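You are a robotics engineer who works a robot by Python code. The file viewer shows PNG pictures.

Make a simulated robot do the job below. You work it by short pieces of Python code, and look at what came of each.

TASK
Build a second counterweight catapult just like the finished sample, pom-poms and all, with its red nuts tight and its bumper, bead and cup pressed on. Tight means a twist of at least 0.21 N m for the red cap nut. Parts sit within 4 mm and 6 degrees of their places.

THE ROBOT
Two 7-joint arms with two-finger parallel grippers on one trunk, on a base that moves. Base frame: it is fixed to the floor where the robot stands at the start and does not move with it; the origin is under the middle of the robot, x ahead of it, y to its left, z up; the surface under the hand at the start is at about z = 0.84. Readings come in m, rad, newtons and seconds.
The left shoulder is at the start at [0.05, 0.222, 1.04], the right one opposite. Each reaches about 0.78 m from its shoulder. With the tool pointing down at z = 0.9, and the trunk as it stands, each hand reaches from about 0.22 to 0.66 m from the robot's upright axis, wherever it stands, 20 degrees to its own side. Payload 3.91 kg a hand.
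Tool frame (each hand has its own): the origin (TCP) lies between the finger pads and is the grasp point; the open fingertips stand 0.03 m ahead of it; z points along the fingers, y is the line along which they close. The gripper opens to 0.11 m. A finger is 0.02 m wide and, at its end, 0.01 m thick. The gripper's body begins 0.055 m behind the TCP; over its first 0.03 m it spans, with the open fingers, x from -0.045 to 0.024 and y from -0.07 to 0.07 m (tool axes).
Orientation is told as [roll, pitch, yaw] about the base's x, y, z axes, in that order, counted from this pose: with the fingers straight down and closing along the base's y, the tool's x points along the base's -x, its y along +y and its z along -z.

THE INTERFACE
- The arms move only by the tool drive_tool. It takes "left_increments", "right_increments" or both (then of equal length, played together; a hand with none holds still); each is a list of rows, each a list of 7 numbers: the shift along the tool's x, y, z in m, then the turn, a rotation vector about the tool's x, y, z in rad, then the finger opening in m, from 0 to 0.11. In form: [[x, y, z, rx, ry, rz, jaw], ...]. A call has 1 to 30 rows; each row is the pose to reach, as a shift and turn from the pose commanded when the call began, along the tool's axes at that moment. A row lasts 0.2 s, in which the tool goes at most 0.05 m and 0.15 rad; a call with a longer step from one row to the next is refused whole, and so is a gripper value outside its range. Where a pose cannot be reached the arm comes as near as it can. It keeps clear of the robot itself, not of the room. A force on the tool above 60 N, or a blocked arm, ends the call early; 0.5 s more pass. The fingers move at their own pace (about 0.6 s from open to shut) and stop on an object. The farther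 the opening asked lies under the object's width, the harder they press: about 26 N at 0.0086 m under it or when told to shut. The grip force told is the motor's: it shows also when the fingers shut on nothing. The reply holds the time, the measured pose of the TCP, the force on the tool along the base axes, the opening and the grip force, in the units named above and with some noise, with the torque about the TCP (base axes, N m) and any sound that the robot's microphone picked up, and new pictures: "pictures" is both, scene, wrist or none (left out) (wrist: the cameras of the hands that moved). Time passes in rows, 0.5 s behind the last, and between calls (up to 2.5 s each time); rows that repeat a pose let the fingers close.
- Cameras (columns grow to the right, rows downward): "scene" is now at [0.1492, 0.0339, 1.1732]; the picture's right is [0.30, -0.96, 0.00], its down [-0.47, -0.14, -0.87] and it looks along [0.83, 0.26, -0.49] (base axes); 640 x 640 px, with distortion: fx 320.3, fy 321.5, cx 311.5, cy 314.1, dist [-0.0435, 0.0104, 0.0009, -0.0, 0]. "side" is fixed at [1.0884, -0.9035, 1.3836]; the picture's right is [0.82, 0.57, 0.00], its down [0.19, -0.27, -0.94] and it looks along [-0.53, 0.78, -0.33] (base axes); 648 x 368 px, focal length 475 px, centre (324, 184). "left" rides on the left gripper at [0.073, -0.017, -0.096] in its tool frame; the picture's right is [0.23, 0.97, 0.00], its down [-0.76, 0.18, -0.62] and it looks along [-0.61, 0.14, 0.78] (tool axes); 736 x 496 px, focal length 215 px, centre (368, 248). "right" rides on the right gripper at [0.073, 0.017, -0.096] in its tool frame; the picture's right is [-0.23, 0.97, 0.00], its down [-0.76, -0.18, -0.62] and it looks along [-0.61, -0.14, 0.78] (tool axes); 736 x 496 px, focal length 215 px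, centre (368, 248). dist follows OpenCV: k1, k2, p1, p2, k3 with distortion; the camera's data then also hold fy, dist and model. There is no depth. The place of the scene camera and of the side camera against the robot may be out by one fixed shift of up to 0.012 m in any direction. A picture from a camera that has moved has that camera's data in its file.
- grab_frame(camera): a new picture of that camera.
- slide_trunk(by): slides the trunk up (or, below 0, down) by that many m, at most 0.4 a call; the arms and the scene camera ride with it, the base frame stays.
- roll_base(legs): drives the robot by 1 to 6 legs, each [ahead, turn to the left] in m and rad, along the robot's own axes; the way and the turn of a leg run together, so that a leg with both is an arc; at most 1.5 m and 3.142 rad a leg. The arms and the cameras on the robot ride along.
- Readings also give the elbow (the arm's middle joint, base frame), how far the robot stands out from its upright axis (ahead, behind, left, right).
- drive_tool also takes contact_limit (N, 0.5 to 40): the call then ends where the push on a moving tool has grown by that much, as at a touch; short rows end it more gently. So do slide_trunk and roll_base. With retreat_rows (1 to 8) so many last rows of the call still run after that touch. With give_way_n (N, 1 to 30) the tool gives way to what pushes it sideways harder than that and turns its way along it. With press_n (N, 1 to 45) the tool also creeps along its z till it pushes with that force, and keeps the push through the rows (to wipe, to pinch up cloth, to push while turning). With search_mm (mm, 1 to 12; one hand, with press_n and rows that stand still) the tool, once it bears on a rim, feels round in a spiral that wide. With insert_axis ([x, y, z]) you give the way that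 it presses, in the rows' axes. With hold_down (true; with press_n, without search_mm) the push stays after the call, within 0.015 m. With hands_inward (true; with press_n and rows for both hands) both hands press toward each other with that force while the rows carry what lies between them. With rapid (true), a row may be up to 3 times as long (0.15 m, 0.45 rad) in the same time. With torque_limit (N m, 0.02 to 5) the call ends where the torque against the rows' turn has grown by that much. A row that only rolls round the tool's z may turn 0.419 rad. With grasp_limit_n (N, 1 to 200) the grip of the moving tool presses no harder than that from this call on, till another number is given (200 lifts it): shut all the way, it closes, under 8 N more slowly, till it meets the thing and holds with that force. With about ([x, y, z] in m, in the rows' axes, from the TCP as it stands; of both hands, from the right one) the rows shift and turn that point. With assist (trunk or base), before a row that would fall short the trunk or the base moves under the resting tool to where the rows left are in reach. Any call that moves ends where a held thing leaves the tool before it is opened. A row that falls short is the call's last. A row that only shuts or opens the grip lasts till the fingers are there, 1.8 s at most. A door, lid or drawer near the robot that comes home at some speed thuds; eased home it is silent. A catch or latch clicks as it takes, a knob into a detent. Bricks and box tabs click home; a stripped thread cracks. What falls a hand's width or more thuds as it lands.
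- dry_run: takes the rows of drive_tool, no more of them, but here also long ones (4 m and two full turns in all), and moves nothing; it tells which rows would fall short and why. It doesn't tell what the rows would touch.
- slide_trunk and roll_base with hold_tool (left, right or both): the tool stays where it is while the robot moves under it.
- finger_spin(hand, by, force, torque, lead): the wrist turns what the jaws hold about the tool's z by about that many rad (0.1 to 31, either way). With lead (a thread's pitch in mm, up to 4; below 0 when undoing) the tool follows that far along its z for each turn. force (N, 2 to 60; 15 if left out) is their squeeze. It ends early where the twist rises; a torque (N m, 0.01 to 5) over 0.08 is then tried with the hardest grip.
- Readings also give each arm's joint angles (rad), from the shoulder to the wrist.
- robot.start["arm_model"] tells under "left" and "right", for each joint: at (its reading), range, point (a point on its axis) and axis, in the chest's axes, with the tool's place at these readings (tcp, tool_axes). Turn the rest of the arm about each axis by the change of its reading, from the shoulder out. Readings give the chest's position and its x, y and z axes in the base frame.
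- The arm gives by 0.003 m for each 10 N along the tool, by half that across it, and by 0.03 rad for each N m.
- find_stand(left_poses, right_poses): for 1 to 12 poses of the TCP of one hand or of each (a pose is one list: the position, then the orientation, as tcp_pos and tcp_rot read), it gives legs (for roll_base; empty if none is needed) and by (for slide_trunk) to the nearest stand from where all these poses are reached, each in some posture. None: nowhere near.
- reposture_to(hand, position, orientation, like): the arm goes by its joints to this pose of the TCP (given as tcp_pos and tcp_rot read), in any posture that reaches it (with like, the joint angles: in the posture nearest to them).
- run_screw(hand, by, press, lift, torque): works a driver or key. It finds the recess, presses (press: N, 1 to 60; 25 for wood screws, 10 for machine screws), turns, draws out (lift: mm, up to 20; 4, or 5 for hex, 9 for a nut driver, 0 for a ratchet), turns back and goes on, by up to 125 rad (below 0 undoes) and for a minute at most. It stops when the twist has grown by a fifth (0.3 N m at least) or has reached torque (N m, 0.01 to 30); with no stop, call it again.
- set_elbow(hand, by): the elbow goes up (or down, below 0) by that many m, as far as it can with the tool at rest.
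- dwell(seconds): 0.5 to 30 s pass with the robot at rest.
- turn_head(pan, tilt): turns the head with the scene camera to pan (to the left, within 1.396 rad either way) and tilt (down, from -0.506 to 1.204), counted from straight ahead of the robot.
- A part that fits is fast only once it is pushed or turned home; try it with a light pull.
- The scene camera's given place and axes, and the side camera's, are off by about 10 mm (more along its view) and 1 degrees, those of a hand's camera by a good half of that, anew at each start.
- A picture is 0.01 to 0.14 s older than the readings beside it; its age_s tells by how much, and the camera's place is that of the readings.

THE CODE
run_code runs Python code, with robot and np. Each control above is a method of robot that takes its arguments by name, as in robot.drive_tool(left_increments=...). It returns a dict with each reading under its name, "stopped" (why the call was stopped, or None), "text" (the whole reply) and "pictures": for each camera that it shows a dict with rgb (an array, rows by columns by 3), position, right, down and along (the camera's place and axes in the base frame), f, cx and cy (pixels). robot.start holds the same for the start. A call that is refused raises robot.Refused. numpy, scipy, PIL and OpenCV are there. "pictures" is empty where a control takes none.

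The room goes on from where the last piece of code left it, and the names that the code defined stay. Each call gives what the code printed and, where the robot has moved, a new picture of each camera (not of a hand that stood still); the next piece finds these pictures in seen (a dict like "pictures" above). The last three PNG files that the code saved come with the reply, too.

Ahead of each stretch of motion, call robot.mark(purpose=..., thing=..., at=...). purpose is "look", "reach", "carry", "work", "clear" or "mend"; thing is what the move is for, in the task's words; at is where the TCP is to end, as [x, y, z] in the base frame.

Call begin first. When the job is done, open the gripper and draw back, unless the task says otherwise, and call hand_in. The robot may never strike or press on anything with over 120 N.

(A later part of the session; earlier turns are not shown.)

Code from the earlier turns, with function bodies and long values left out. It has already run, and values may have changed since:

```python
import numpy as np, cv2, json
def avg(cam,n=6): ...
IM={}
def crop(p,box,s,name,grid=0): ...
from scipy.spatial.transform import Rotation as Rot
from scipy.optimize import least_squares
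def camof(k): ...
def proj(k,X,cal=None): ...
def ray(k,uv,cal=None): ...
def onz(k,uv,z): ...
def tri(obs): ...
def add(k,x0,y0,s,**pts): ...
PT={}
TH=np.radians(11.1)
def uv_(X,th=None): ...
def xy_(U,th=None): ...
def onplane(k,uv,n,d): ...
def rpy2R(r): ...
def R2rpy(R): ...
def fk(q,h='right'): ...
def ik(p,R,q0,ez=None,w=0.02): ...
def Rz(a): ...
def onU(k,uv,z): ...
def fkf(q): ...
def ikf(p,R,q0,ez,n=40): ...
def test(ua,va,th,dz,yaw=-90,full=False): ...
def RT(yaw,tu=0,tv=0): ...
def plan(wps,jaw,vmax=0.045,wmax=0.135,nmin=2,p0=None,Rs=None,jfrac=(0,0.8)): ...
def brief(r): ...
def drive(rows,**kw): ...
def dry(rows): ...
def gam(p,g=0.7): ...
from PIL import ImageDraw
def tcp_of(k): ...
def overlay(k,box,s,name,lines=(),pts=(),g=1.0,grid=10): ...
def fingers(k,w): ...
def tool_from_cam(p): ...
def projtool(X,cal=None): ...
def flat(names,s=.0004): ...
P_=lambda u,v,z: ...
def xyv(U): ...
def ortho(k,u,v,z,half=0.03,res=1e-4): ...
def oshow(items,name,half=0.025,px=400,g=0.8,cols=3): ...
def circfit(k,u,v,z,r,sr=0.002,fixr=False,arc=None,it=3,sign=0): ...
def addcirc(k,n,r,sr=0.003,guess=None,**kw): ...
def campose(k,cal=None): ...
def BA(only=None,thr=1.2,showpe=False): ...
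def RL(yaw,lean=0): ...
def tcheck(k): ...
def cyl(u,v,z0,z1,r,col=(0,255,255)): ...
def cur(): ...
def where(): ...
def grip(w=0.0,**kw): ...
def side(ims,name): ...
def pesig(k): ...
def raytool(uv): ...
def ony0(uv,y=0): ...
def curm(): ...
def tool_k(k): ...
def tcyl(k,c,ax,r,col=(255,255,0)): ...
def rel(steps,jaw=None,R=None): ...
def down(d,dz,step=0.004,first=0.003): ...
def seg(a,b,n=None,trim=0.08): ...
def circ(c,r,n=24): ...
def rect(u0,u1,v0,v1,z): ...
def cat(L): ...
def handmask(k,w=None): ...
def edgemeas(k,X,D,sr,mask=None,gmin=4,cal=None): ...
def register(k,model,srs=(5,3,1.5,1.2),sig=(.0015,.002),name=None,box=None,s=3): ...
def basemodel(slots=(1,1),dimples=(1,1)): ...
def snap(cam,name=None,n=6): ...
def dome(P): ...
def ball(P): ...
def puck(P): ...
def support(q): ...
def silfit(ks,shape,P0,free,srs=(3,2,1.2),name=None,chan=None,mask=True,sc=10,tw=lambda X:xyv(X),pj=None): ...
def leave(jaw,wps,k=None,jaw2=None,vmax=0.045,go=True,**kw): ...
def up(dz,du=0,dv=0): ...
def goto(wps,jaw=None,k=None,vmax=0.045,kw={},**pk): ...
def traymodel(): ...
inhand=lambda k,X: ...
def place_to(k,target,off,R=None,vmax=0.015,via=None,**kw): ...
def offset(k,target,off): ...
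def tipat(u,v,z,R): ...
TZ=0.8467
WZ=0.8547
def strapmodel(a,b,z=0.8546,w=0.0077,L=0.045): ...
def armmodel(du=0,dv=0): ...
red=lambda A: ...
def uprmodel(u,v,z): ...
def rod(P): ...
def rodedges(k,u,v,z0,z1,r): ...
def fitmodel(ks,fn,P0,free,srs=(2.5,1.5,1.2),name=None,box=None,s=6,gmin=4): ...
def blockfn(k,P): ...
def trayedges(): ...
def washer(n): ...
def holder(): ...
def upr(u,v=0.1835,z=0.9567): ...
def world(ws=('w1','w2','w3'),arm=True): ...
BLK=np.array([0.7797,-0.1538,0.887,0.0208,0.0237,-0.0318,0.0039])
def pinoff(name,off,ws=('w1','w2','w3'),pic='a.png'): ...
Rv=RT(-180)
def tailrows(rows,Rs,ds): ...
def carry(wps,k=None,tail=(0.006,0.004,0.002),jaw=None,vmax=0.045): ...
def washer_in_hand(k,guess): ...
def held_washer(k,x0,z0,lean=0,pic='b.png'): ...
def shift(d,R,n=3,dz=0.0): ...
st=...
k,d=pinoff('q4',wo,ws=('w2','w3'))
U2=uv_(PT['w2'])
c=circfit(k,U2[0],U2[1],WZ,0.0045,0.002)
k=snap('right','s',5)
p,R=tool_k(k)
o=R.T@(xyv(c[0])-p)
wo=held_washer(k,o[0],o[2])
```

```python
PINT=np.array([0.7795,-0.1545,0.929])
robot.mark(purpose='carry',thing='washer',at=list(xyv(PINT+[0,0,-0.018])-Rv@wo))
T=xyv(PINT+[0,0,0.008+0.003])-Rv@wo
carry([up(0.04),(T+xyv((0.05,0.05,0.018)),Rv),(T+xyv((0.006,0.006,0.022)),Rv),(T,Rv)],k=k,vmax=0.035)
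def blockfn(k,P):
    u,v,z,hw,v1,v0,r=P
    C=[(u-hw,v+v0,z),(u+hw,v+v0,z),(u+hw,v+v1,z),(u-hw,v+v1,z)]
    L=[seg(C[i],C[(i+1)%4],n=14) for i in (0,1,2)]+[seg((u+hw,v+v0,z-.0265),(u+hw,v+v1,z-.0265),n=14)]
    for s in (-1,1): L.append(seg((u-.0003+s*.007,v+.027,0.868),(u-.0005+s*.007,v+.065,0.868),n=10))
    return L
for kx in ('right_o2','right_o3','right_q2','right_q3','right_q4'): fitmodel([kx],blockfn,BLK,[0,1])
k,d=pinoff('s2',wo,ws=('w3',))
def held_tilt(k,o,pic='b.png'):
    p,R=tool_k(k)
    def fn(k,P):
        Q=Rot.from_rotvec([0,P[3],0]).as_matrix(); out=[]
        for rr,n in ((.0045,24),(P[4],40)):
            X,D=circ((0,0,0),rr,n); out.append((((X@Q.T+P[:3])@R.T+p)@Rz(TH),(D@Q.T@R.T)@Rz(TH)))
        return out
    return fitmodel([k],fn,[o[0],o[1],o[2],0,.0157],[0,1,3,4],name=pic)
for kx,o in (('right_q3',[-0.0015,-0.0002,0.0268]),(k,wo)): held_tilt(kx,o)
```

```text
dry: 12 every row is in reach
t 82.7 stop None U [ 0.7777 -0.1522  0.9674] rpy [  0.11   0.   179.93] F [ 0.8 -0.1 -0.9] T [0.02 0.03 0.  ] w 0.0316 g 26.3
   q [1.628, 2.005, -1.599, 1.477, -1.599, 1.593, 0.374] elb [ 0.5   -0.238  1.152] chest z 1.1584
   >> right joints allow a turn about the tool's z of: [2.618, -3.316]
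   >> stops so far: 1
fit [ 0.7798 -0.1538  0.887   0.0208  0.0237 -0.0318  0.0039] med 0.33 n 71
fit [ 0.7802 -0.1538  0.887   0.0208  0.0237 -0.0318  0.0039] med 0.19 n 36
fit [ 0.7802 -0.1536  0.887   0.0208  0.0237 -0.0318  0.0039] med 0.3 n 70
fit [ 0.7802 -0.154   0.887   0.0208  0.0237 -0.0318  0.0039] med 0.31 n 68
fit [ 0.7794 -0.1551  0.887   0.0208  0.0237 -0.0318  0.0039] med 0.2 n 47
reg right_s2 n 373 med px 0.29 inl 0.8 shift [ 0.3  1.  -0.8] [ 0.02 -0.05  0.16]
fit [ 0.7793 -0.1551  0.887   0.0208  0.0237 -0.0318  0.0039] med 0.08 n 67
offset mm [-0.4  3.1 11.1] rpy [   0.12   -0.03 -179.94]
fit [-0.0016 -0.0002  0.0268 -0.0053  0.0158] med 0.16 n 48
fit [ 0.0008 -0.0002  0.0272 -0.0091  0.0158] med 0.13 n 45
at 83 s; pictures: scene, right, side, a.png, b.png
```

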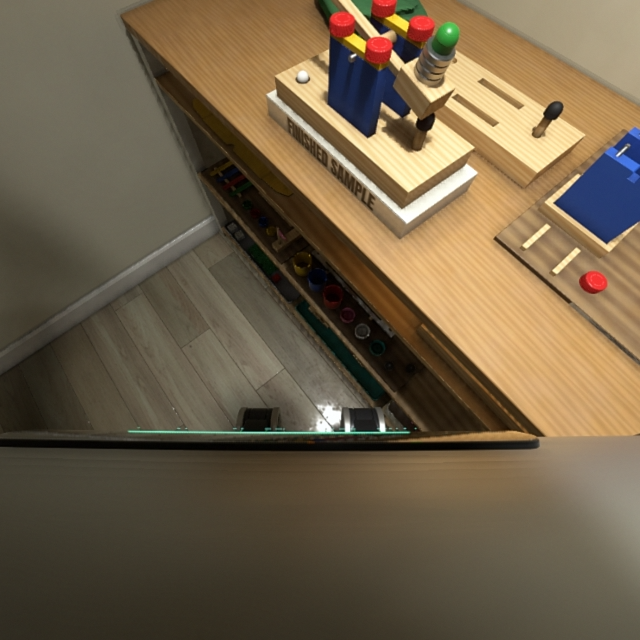

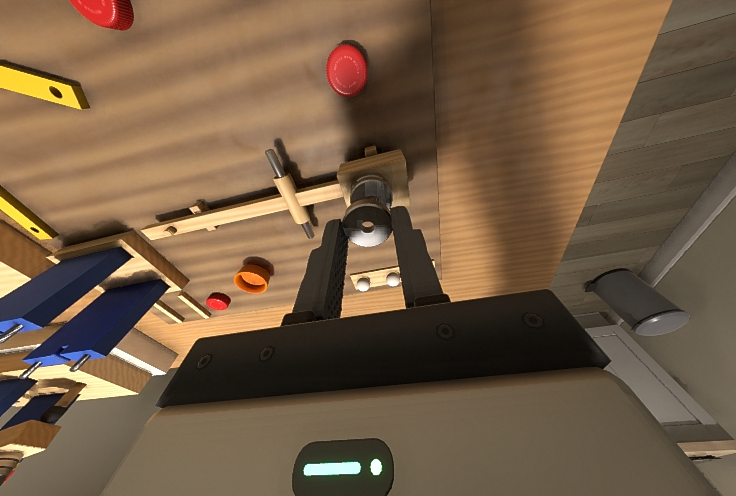

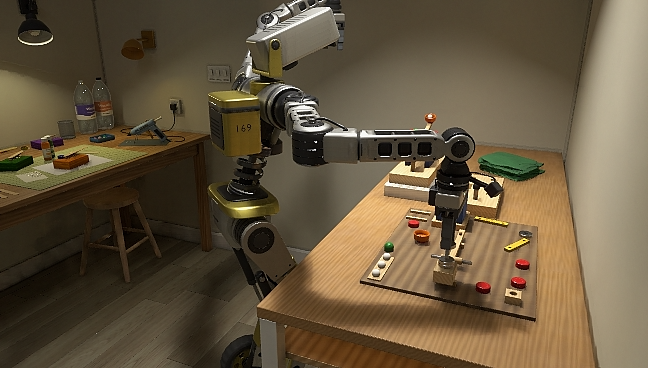

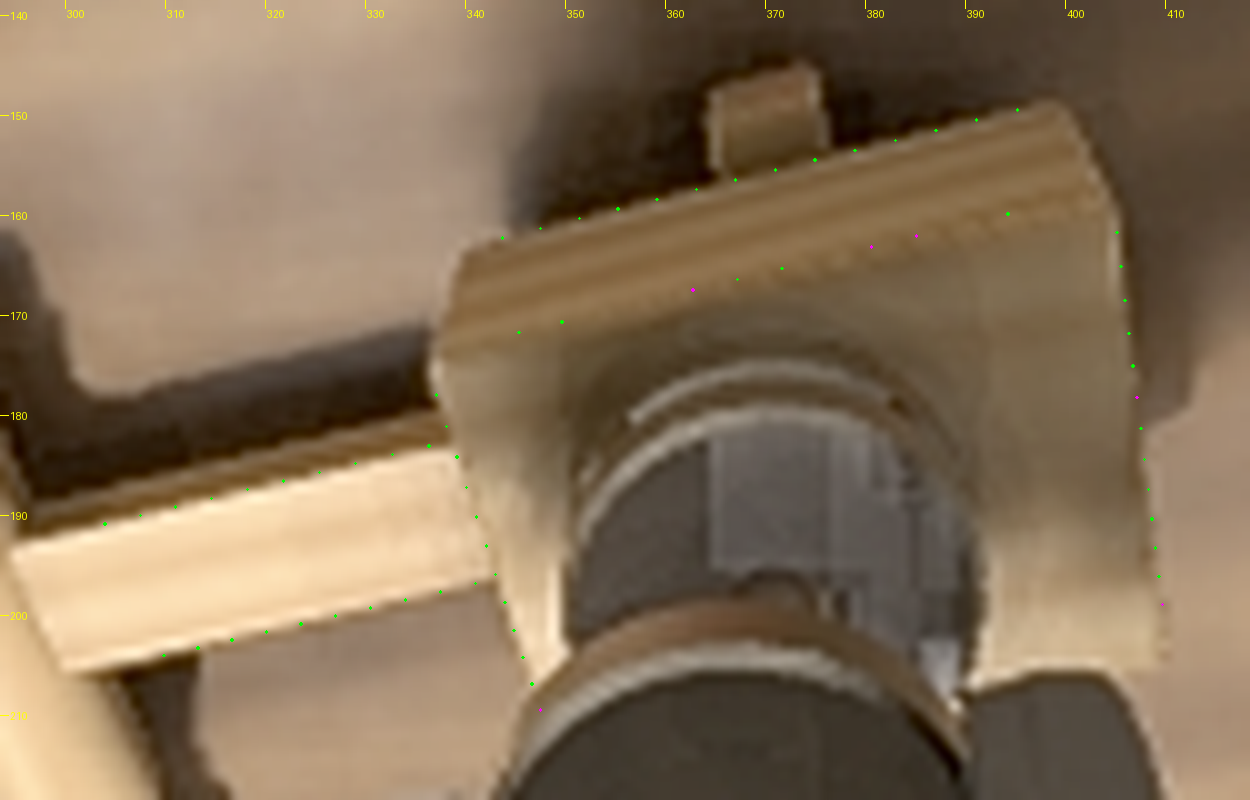

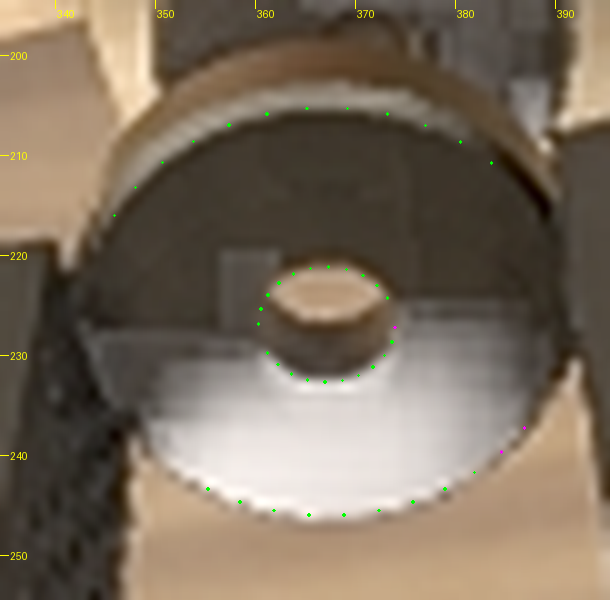

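```python
def onto_pin(tag,d,R,off,ztop,ws):
    k=None
    if np.hypot(d[0],d[1])>0.0012:
        shift(-d*0.9,R,dz=-max(0,d[2]-0.0095))
        k,d=pinoff(tag+'3',off,ws=ws)
    if np.hypot(d[0],d[1])<0.0014:
        c=(-d[0]*.5,-d[1]*.5)
        st=[(c[0],c[1],-0.0004)]+down(c,d[2]+0.929-ztop+0.003,step=0.0045,first=0.002)
        r=drive(rel(st,R=R),contact_limit=4)
        k,d=pinoff(tag+'4',off,ws=ws)
    return k,d
k,d=onto_pin('s',d,Rv,wo,0.9112,('w3',))
```

```text
t 83.6 stop None U [ 0.7768 -0.1551  0.9651] rpy [  0.06  -0.11 179.93] F [-0.1  0.3 -0.1] T [-0.   -0.02  0.01] w 0.0316 g 25.6
   q [1.627, 2.004, -1.604, 1.468, -1.599, 1.588, 0.365] elb [ 0.5   -0.238  1.152] chest z 1.1584
   >> right joints allow a turn about the tool's z of: [2.618, -3.316]
   >> stops so far: 1
reg right_s3 n 369 med px 0.29 inl 0.8 shift [-1.   0.8 -1.2] [-0.07 -0.06  0.09]
fit [ 0.7794 -0.1551  0.887   0.0208  0.0237 -0.0318  0.0039] med 0.16 n 64
offset mm [-0.6  0.6  8.7] rpy [   0.14   -0.08 -179.96]
t 86.2 stop stopped in row 9 (right hand): the force on the tool changed by as much as was asked; the commanded pose now lies on the row's line, as far along as the tool got U [ 0.7768 -0.1546  0.9387] rpy [  0.06   0.   179.93] F [-0.1  0.2  0.8] T [-0.   -0.02  0.05] w 0.0316 g 26.3
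   q [1.614, 2.005, -1.686, 1.466, -1.583, 1.494, 0.363] elb [ 0.5   -0.238  1.152] chest z 1.1584
   >> right joints allow a turn about the tool's z of: [2.618, -3.316]
   >> stops so far: 1
   >> stopped in row 9 (right hand): the force on the tool changed by as much as was asked; the commanded pose now lies on the row's line, as far along as the tool got
reg right_s4 n 264 med px 0.19 inl 0.86 shift [ 0.3 -0.  -0.7] [0.04 0.   0.23]
fit [ 0.7795 -0.1554  0.887   0.0208  0.0237 -0.0318  0.0039] med 0.18 n 57
offset mm [ -0.8   0.1 -17.6] rpy [   0.16   -0.1  -179.89]
at 86 s; pictures: scene, right, side, a.png
```

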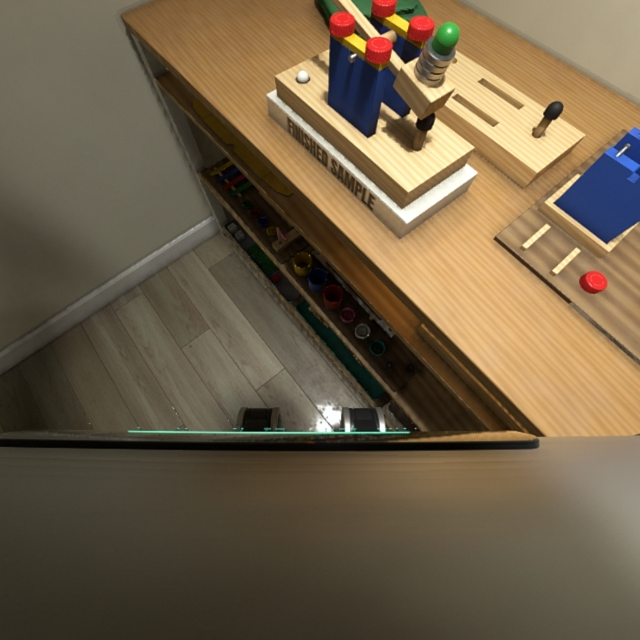

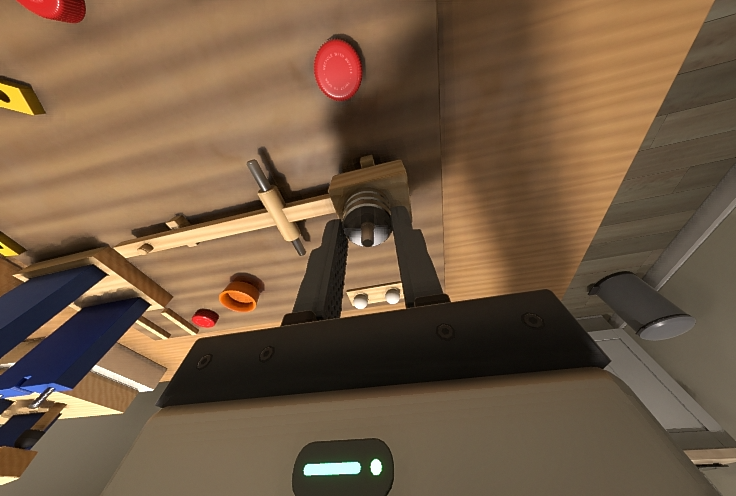

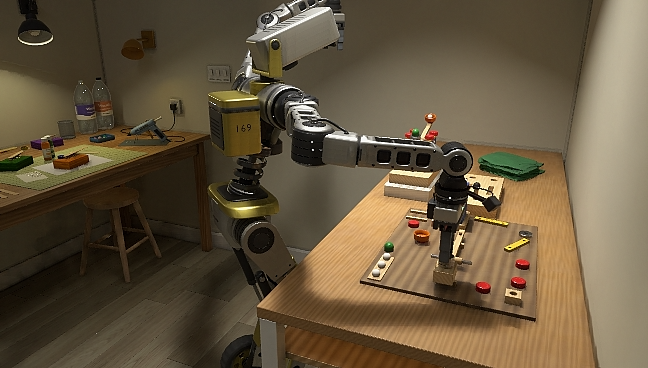

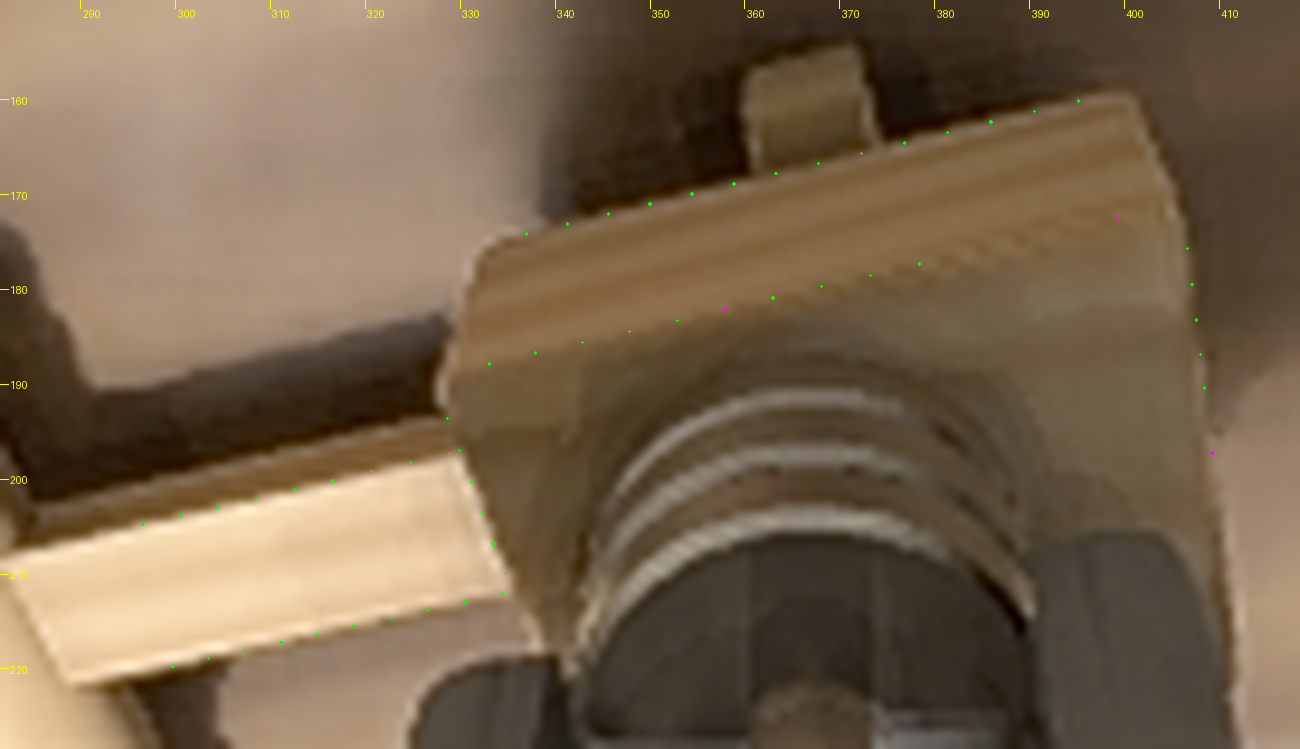

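```python
U3=uv_(PT['w3']); Rw3=RL(-180,12)
robot.mark(purpose='reach',thing='washer',at=list(tipat(U3[0],U3[1],0.852,Rw3)[0]))
leave(0.044,[up(0.035),(P_(0.81,-0.10,0.985),RL(-180,2)),(P_(0.90,0.11,0.955),RL(-180,11)),tipat(U3[0]-0.002,U3[1],0.883,Rw3)],k=k,vmax=0.045)
k=snap('right','t',6); register(k,cat([world(('w3',)),basemodel()]),name='a.png',box=(0,0,736,330),s=1.9)
c=circfit(k,U3[0],U3[1],WZ,0.0045,0.002); print(c,uv_(tool_k(k)[0]))
```

```text
dry: 13 every row is in reach
t 89.8 stop None U [0.9255 0.1667 0.9122] rpy [ -0.06  11.8  179.48] F [ 0.6 -0.7  0.6] T [0. 0. 0.] w 0.0439 g 0.1
   q [1.449, 0.988, -1.597, 0.738, -1.655, 1.272, 0.686] elb [0.648 0.011 1.139] chest z 1.1582
   >> right joints allow a turn about the tool's z of: [2.269, -3.665]
   >> stops so far: 1
reg right_t n 333 med px 0.16 inl 0.92 shift [-0.4  0.4 -1.4] [ 0.02 -0.05  0.08]
(array([0.9329, 0.1708, 0.8547]), np.float64(0.004471076388460168), 0.05972735870814942, 60) [0.9264 0.168  0.9124]
at 90 s; pictures: scene, right, side, a.png
```

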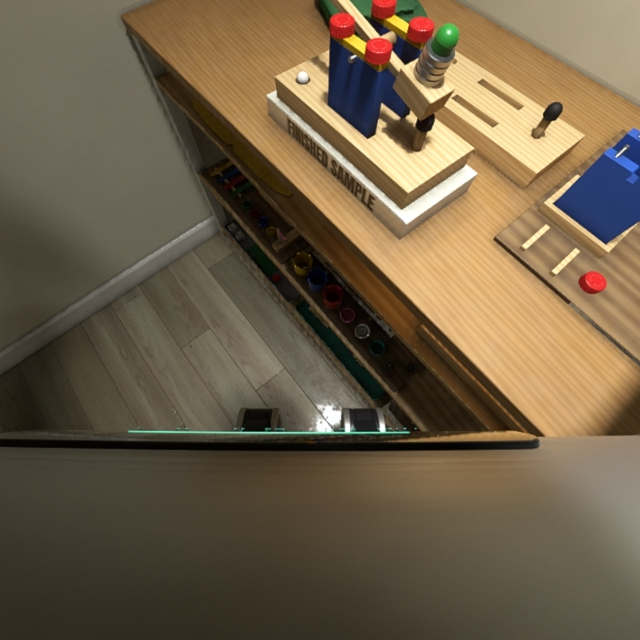

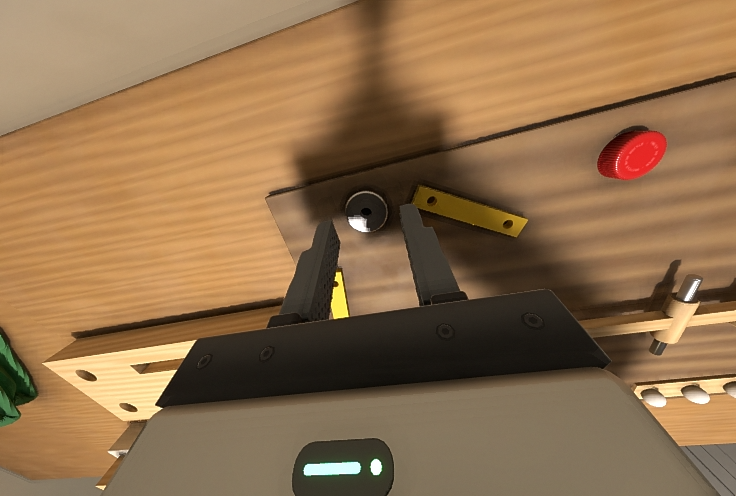

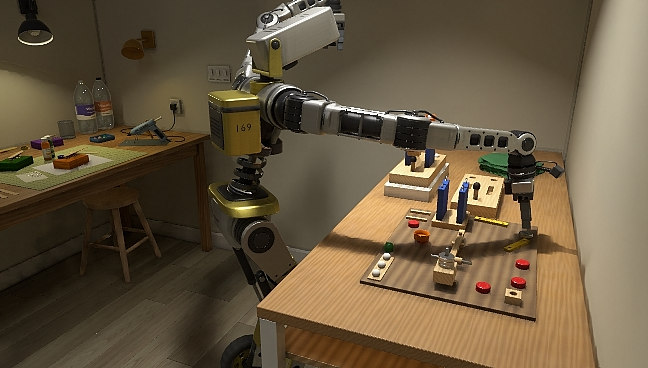

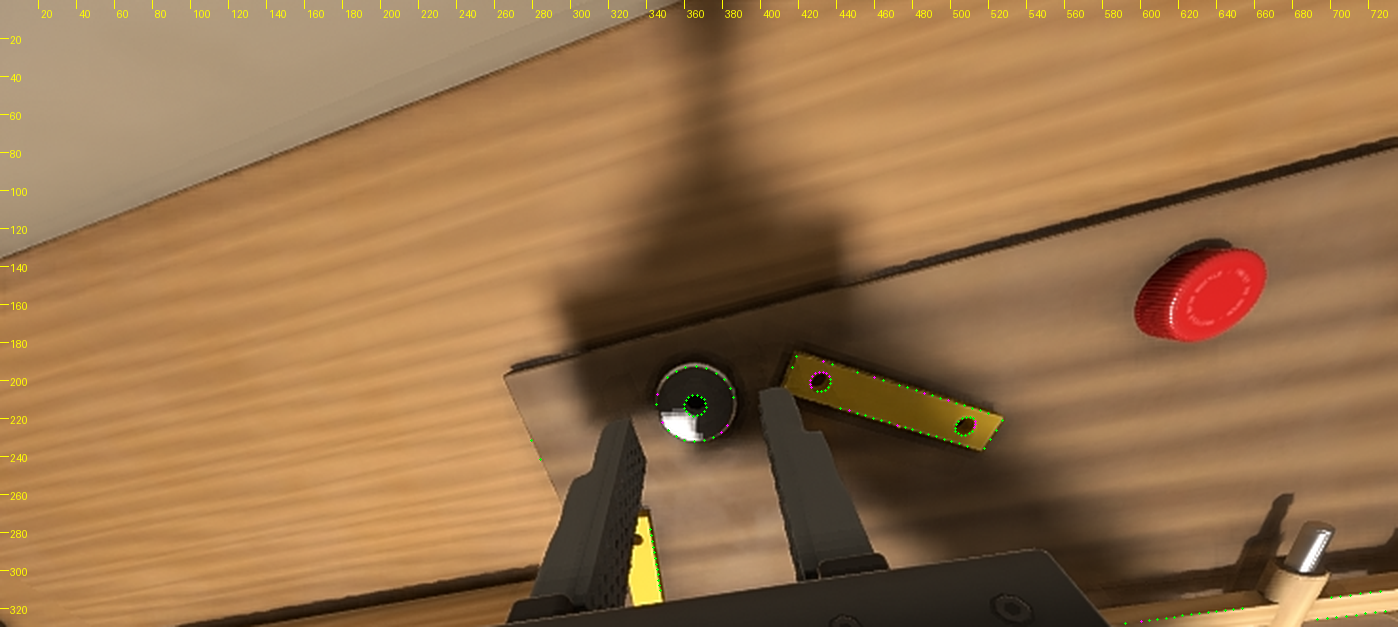

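```python
goto([tipat(c[0][0]+0.001,c[0][1],0.864,Rw3),tipat(c[0][0]+0.0012,c[0][1],0.8508,Rw3)],None,k=k,vmax=0.015)
r=grip(0.0)
k=snap('right','u',5); register(k,cat([world(()),basemodel()]))
p,R=tool_k(k); o=R.T@(xyv(c[0])-p); print(o,uv_(p),uv_(p+.03*R[:,2]))
wo=held_washer(k,o[0],o[2])
assert 0.031<r['right_gripper_width']<0.035 and abs(wo[0]-o[0])<0.002
PINT=np.array([0.7795,-0.1555,0.929])
robot.mark(purpose='carry',thing='washer',at=list(xyv(PINT+[0,0,-0.010])-Rw3@wo))
T=xyv(PINT+[0,-0.001,0.008+0.003])-Rw3@wo
carry([up(0.035,-0.003),(P_(0.86,0.01,0.975),Rw3),(T+xyv((0.008,0.015,0.022)),Rw3),(T,Rw3)],k=k,vmax=0.042)
k,d=pinoff('u2',wo,ws=())
held_washer(k,wo[0],wo[2])
```

```text
dry: 4 every row is in reach
t 91.2 stop None U [0.9278 0.1714 0.8803] rpy [ -0.11  11.97 179.88] F [-0.5  0.4  4.7] T [-0.06  0.03  0.03] w 0.0439 g 0.1
   q [1.375, 0.942, -1.588, 0.672, -1.634, 1.204, 0.66] elb [0.648 0.024 1.12 ] chest z 1.1583
   >> right joints allow a turn about the tool's z of: [2.269, -3.665]
   >> stops so far: 1
t 92.0 stop None U [0.9276 0.1715 0.8803] rpy [ -0.11  12.09 179.88] F [-0.6  0.1  4.9] T [-0.04  0.02 -0.03] w 0.0317 g 26.6
   q [1.375, 0.944, -1.59, 0.677, -1.635, 1.203, 0.665] elb [0.647 0.025 1.123] chest z 1.1582
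   >> right joints allow a turn about the tool's z of: [2.269, -3.665]
   >> stops so far: 1
reg right_u n 301 med px 0.17 inl 0.93 shift [ 0.6  0.4 -1.1] [ 0.02 -0.04  0.16]
[0.0009 0.0013 0.0266] [0.9264 0.1721 0.8805] [0.9327 0.1721 0.8512]
fit [ 0.0008 -0.0002  0.0266] med 0.25 n 43
dry: 16 every row is in reach
t 96.9 stop None U [ 0.7756 -0.1544  0.9633] rpy [ -0.11  11.97 179.88] F [-0.2  0.4 -0.2] T [0.01 0.04 0.  ] w 0.0317 g 25.7
   q [1.641, 2.145, -1.625, 1.676, -1.696, 1.389, 0.44] elb [ 0.466 -0.254  1.146] chest z 1.1584
   >> right joints allow a turn about the tool's z of: [2.618, -3.316]
   >> stops so far: 1
reg right_u2 n 437 med px 0.3 inl 0.82 shift [ 0.3 -1.3  0. ] [-0.14 -0.01  0.13]
fit [ 0.7794 -0.1556  0.887   0.0208  0.0237 -0.0318  0.0039] med 0.15 n 56
offset mm [ 1.1  0.5 10.3] rpy [   0.13   12.07 -179.91]
fit [ 0.0008 -0.0002  0.0266] med 0.18 n 41
at 97 s; pictures: scene, right, side, a.png, b.png
```

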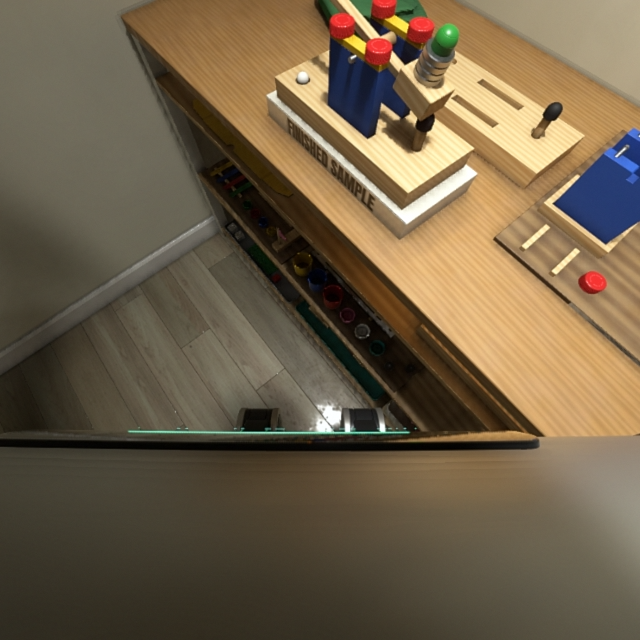

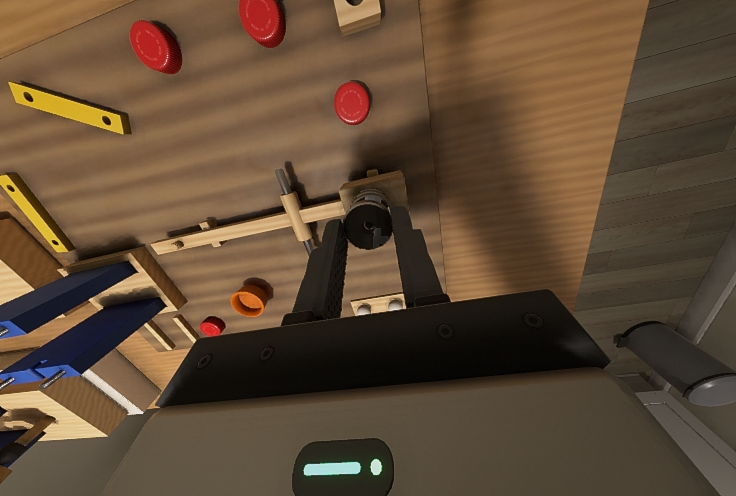

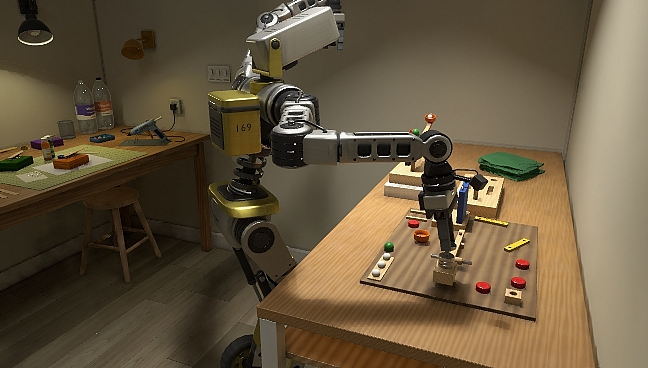

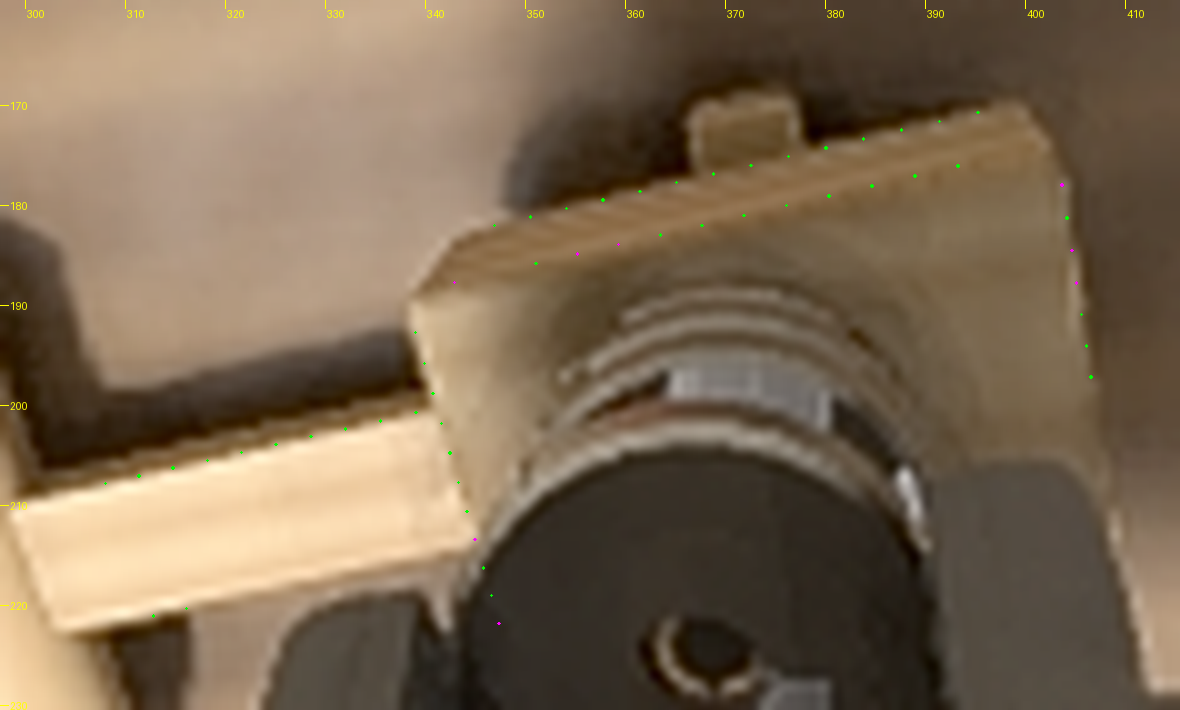

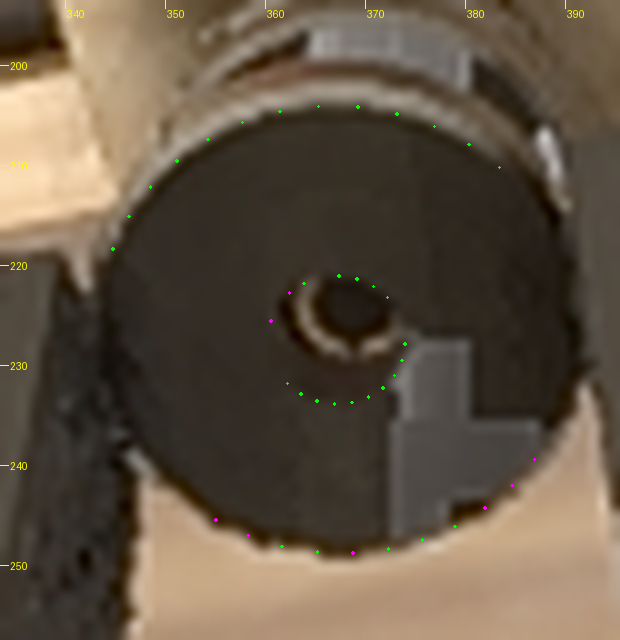

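```python
print(onU(k,(368.4,224),0.929))
c_=(-0.0007,-0.0004)
r=drive(rel([(c_[0],c_[1],-0.0004)]+down(c_,d[2]+0.929-0.9192+0.003,step=0.004,first=0.002),R=Rw3),contact_limit=4)
k,d=pinoff('u4',wo,ws=())
green=lambda A:A[...,1]-A[...,0]
BEAD=silfit(['right_p','right_l','right_k','scene0'],dome,[0.625,-0.058,TZ,0.011,0.024],[0,1,3,4],name='b.png',chan=green)
```

```text
[ 0.779  -0.1553  0.929 ]
t 99.3 stop stopped in row 8 (right hand): the force on the tool changed by as much as was asked; the commanded pose now lies on the row's line, as far along as the tool got U [ 0.7741 -0.1563  0.9452] rpy [ -0.11  12.09 179.88] F [ 0.2 -0.5  0.9] T [ 0.01 -0.01 -0.01] w 0.0317 g 26.1
   q [1.634, 2.149, -1.684, 1.67, -1.7, 1.323, 0.438] elb [ 0.464 -0.257  1.15 ] chest z 1.1584
   >> right joints allow a turn about the tool's z of: [2.618, -3.316]
   >> stops so far: 1
   >> stopped in row 8 (right hand): the force on the tool changed by as much as was asked; the commanded pose now lies on the row's line, as far along as the tool got
reg right_u4 n 294 med px 0.35 inl 0.7 shift [-0.4 -0.7 -1.2] [0.   0.04 0.21]
fit [ 0.7806 -0.3062  0.887   0.0208  0.0237 -0.0318  0.0039] med 0.44 n 26
offset mm [ -0.4 149.1  -9.8] rpy [  -0.05   12.18 -179.86]
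sil [ 0.6246 -0.0582  0.8467  0.0106  0.0227] med 0.23 n 149
at 100 s; pictures: scene, right, side, a.png, b.png
```

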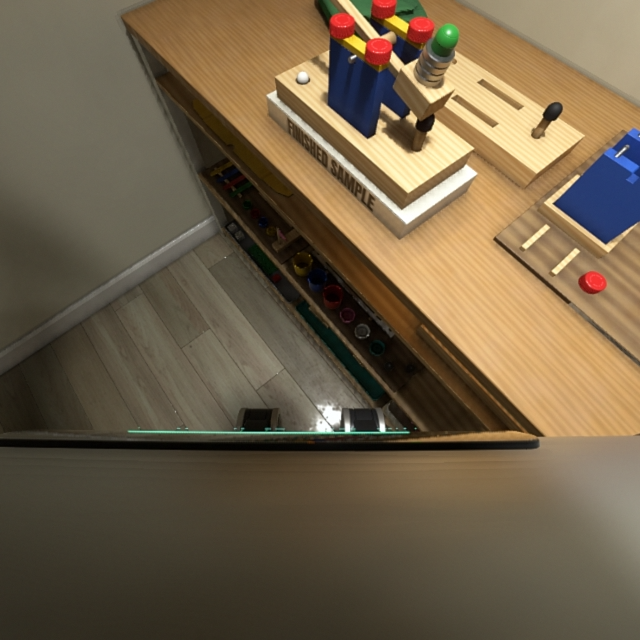

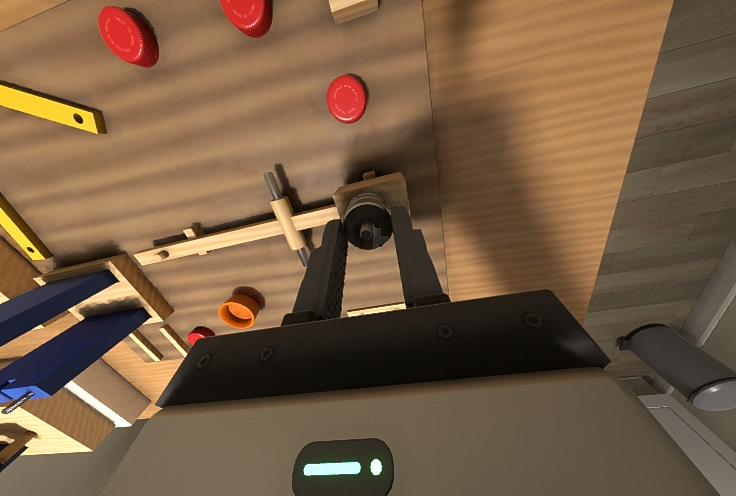

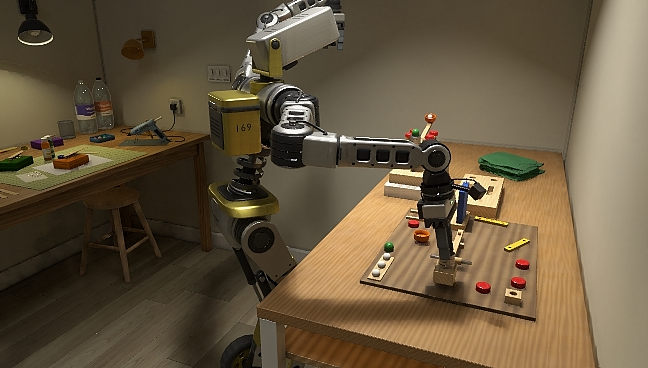

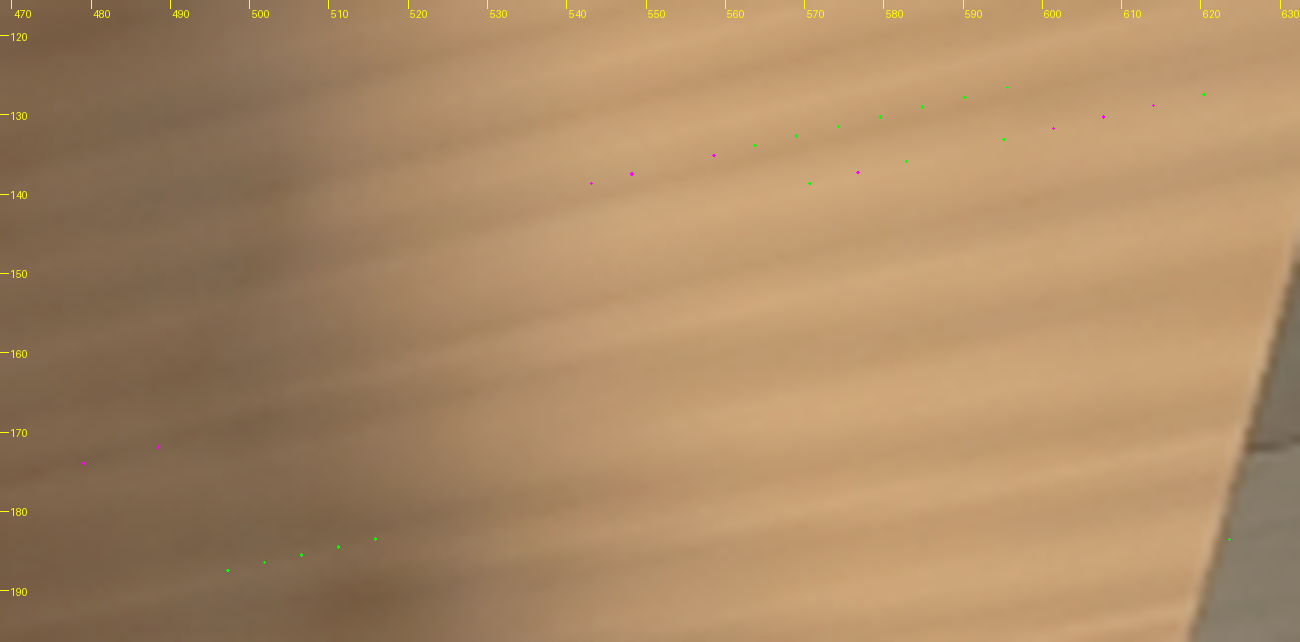

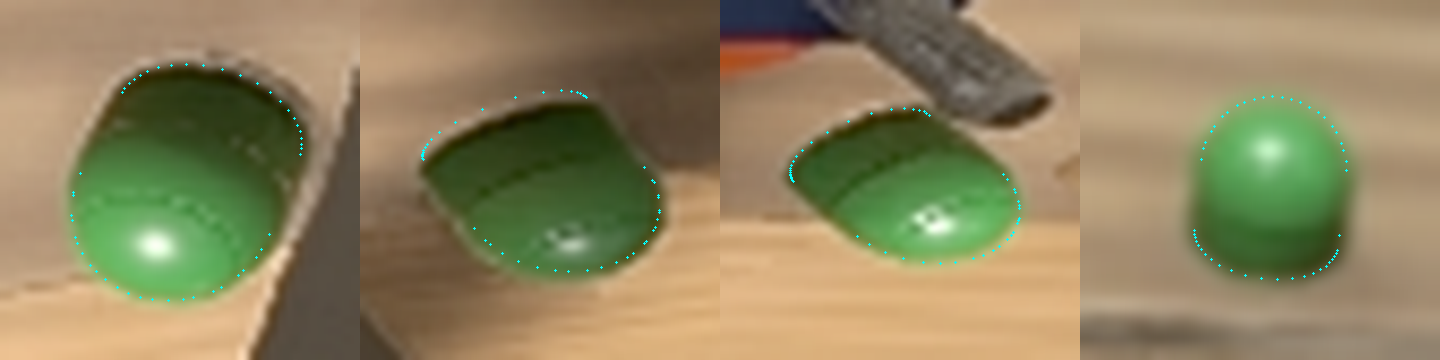

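```python
def fitmodel(ks,fn,P0,free,srs=(2.5,1.5,1.2),name=None,box=None,s=6,gmin=4,sig=0.004):
    P=np.array(P0,float); free=list(free); x0=P[free].copy()
    for sr in srs:
        M=[]
        for k in ks:
            X,D=cat(fn(k,P)); i,nrm,m,g=edgemeas(k,X,D,sr,handmask(k) if k.startswith('right') else None,gmin); M.append((k,i,nrm,m))
        def f(x):
            Q=P.copy(); Q[free]=x
            return np.concatenate([((proj(k,xyv(cat(fn(k,Q))[0][i]))-m[i])*nrm[i]).sum(1) for k,i,nrm,m in M]+[(x-x0)/np.array(sig)*.3])
        so=least_squares(f,P[free],loss='cauchy',f_scale=.4,x_scale=.001); P[free]=so.x
    print('fit',P,'med',round(float(np.median(np.abs(so.fun))),2),'n',len(so.fun))
    if name:
        k=ks[0]; q=proj(k,xyv(cat(fn(k,P))[0][M[0][1]]))
        box=box or tuple(int(x) for x in np.r_[q.min(0)-10,q.max(0)+10]); s=min(10,1300/(box[2]-box[0]),900/(box[3]-box[1]))
        im=crop(gam(IM[k],.7),box,s,None,10); dr=ImageDraw.Draw(im)
        for x,e in zip((q+.5-box[:2])*s,so.fun): dr.ellipse([x[0]-1.2,x[1]-1.2,x[0]+1.2,x[1]+1.2],fill=(0,255,0) if abs(e)<.5 else (255,0,255))
        im.save(name)
    return P
p,R=tool_k(k); print('stack at',uv_(p+R@wo))
robot.mark(purpose='reach',thing='green bead',at=list(P_(BEAD[0],BEAD[1],0.88)))
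leave(0.044,[up(0.028),(P_(0.745,-0.135,0.985),RL(-180,9)),(P_(0.645,-0.07,0.96),RL(-180,1)),(P_(BEAD[0]+0.002,BEAD[1],0.922),Rv)],k=k,vmax=0.04,jaw2=0.037)
k=snap('right','v',6); register(k,world((),arm=False),name='a.png',box=(0,0,736,330),s=1.9)
BEAD=silfit([k],dome,[0.6246,-0.058,TZ,0.011,0.023],[0,1,3],name='b.png',chan=green); print(uv_(tool_k(k)[0]))
```

```text
stack at [ 0.7802 -0.1571  0.9192]
dry: 10 every row is in reach
t 103.5 stop None U [ 0.6279 -0.0561  0.9207] rpy [  0.     0.   179.93] F [-0.2 -0.5  0.1] T [-0.02 -0.02 -0.04] w 0.037 g 0.1
   q [1.55, 2.246, -1.742, 2.241, -1.679, 1.417, 0.902] elb [ 0.434 -0.266  1.16 ] chest z 1.1575
   >> right joints allow a turn about the tool's z of: [2.094, -3.84]
   >> stops so far: 1
reg right_v n 74 med px 0.18 inl 0.84 shift [-0.2 -1.8 -0.7] [-0.02 -0.    0.07]
sil [ 0.6253 -0.0586  0.8467  0.0112  0.023 ] med 0.16 n 48
[ 0.6281 -0.0571  0.9213]
at 104 s; pictures: scene, right, side, a.png, b.png
```

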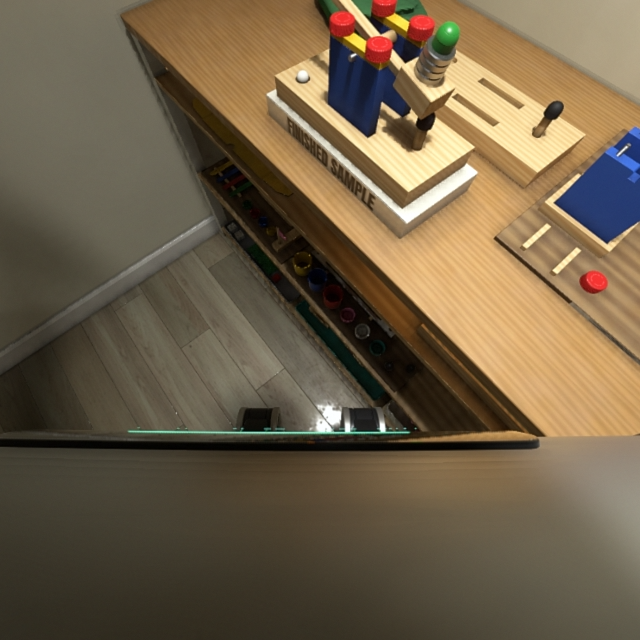

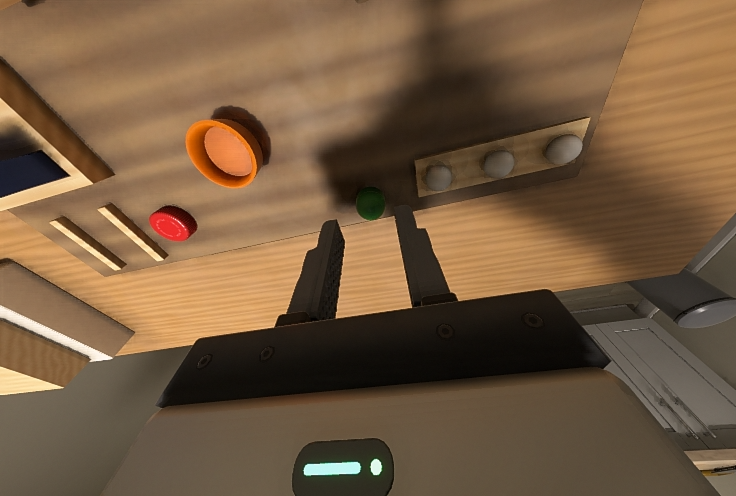

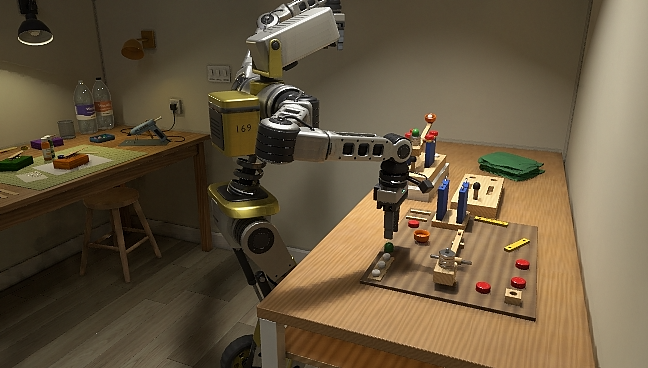

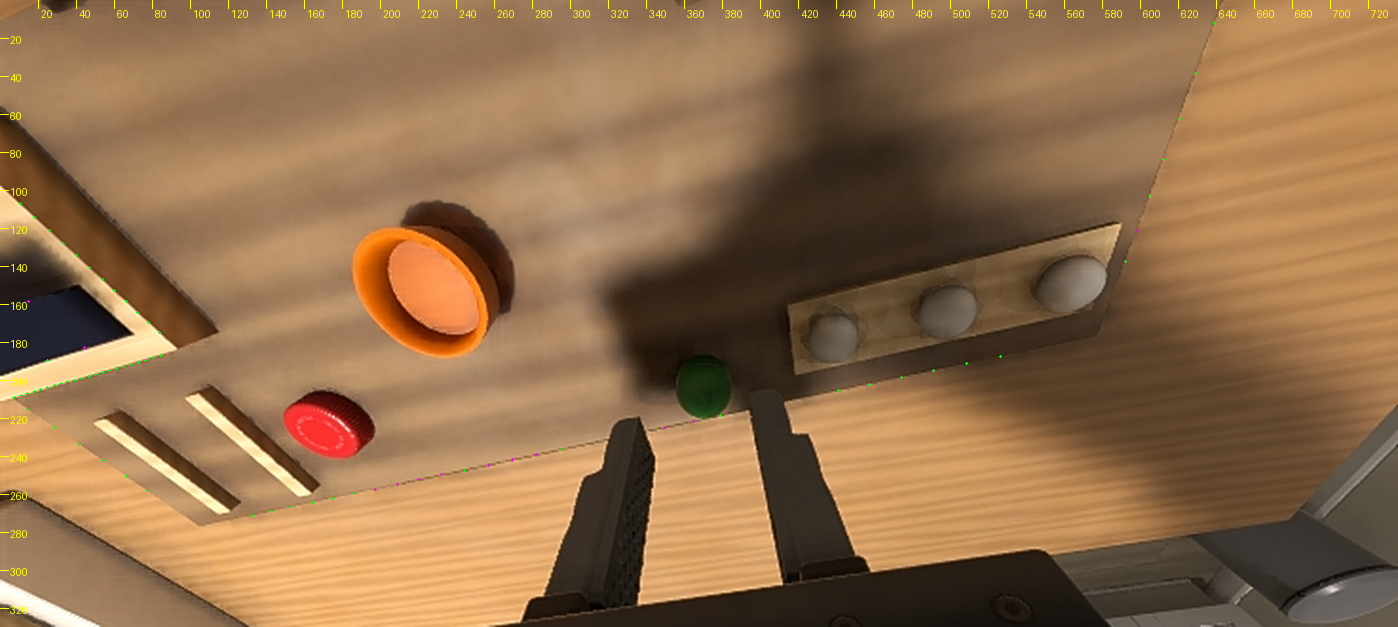

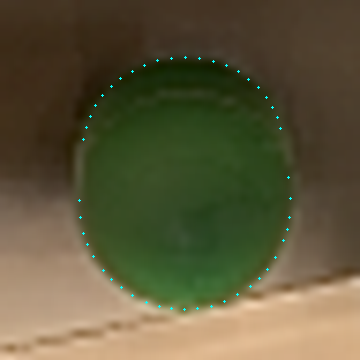

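```python
goto([(P_(BEAD[0],BEAD[1],0.897),Rv),(P_(BEAD[0],BEAD[1],0.8807),Rv)],None,k=k,vmax=0.018)
r=grip(0.0)
k=snap('right','w',5); register(k,world((),arm=False))
p,R=tool_k(k); o=R.T@(xyv([BEAD[0],BEAD[1],TZ])-p); print(o,uv_(p))
assert 0.02<r['right_gripper_width']<0.025
bo=np.array([o[0],-0.0002,o[2]])
PINT=np.array([0.7800,-0.1568,0.929])
robot.mark(purpose='carry',thing='green bead',at=list(xyv(PINT+[0,0,-0.010])-Rv@bo))
T=xyv(PINT+[0,0,0.004])-Rv@bo
carry([up(0.04),(T+xyv((-0.07,0.045,0.018)),Rv),(T+xyv((-0.008,0.005,0.022)),Rv),(T,Rv)],k=k,vmax=0.04)
BLK[:2]=PINT[:2]
def armmodel(du=0,dv=0):
    L=blockfn(None,BLK)
    for s in (-1,1): L.append(seg((0.7790+s*.007,-0.068,0.868),(0.7783+s*.007,0.048,0.868)))
    return L
k,d=pinoff('w2',bo,ws=())
B2=silfit([k],dome,[bo[0],0,-bo[2],0.0113,0.0235],[0,1,3,4],name='b.png',chan=green,mask=False,pj=inhand)
```

```text
dry: 4 every row is in reach
t 104.8 stop None U [ 0.6235 -0.0597  0.8798] rpy [  0.23  -0.11 179.93] F [0.8 0.3 0.1] T [-0.01 -0.02  0.  ] w 0.037 g 0.1
   q [1.567, 2.225, -1.916, 2.215, -1.782, 1.297, 0.918] elb [ 0.443 -0.266  1.15 ] chest z 1.1593
   >> right joints allow a turn about the tool's z of: [2.094, -3.84]
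   >> stops so far: 1
t 105.3 stop None U [ 0.6234 -0.0598  0.8798] rpy [  0.23  -0.11 179.93] F [-0.4 -1.2  0.5] T [-0.01  0.01  0.  ] w 0.023 g 25.7
   q [1.567, 2.225, -1.916, 2.213, -1.782, 1.297, 0.918] elb [ 0.443 -0.266  1.15 ] chest z 1.1593
   >> right joints allow a turn about the tool's z of: [2.094, -3.84]
   >> stops so far: 1
reg right_w n 31 med px 0.16 inl 0.87 shift [ 0.9 -0.3 -1.4] [-0.02 -0.03  0.01]
[ 0.0011 -0.0004  0.0333] [ 0.6243 -0.059   0.88  ]
dry: 12 every row is in reach
t 108.0 stop None U [ 0.7793 -0.1545  0.9653] rpy [  0.23  -0.11 179.93] F [-0.3 -0.6  0.4] T [-0.03 -0.03  0.03] w 0.023 g 25.9
   q [1.56, 2.002, -1.58, 1.464, -1.567, 1.557, 0.361] elb [ 0.503 -0.237  1.159] chest z 1.1595
   >> right joints allow a turn about the tool's z of: [2.618, -3.316]
   >> stops so far: 1
reg right_w2 n 381 med px 0.35 inl 0.72 shift [ 0.1 -1.2 -1.1] [ 0.02 -0.12  0.21]
fit [ 0.7802 -0.1565  0.887   0.0208  0.0237 -0.0318  0.0039] med 0.32 n 70
offset mm [0.3 0.6 4. ] rpy [   0.04   -0.11 -179.85]
sil [ 0.0014  0.0001 -0.0333  0.0109  0.0236] med 0.16 n 46
at 108 s; pictures: scene, right, side, a.png, b.png
```

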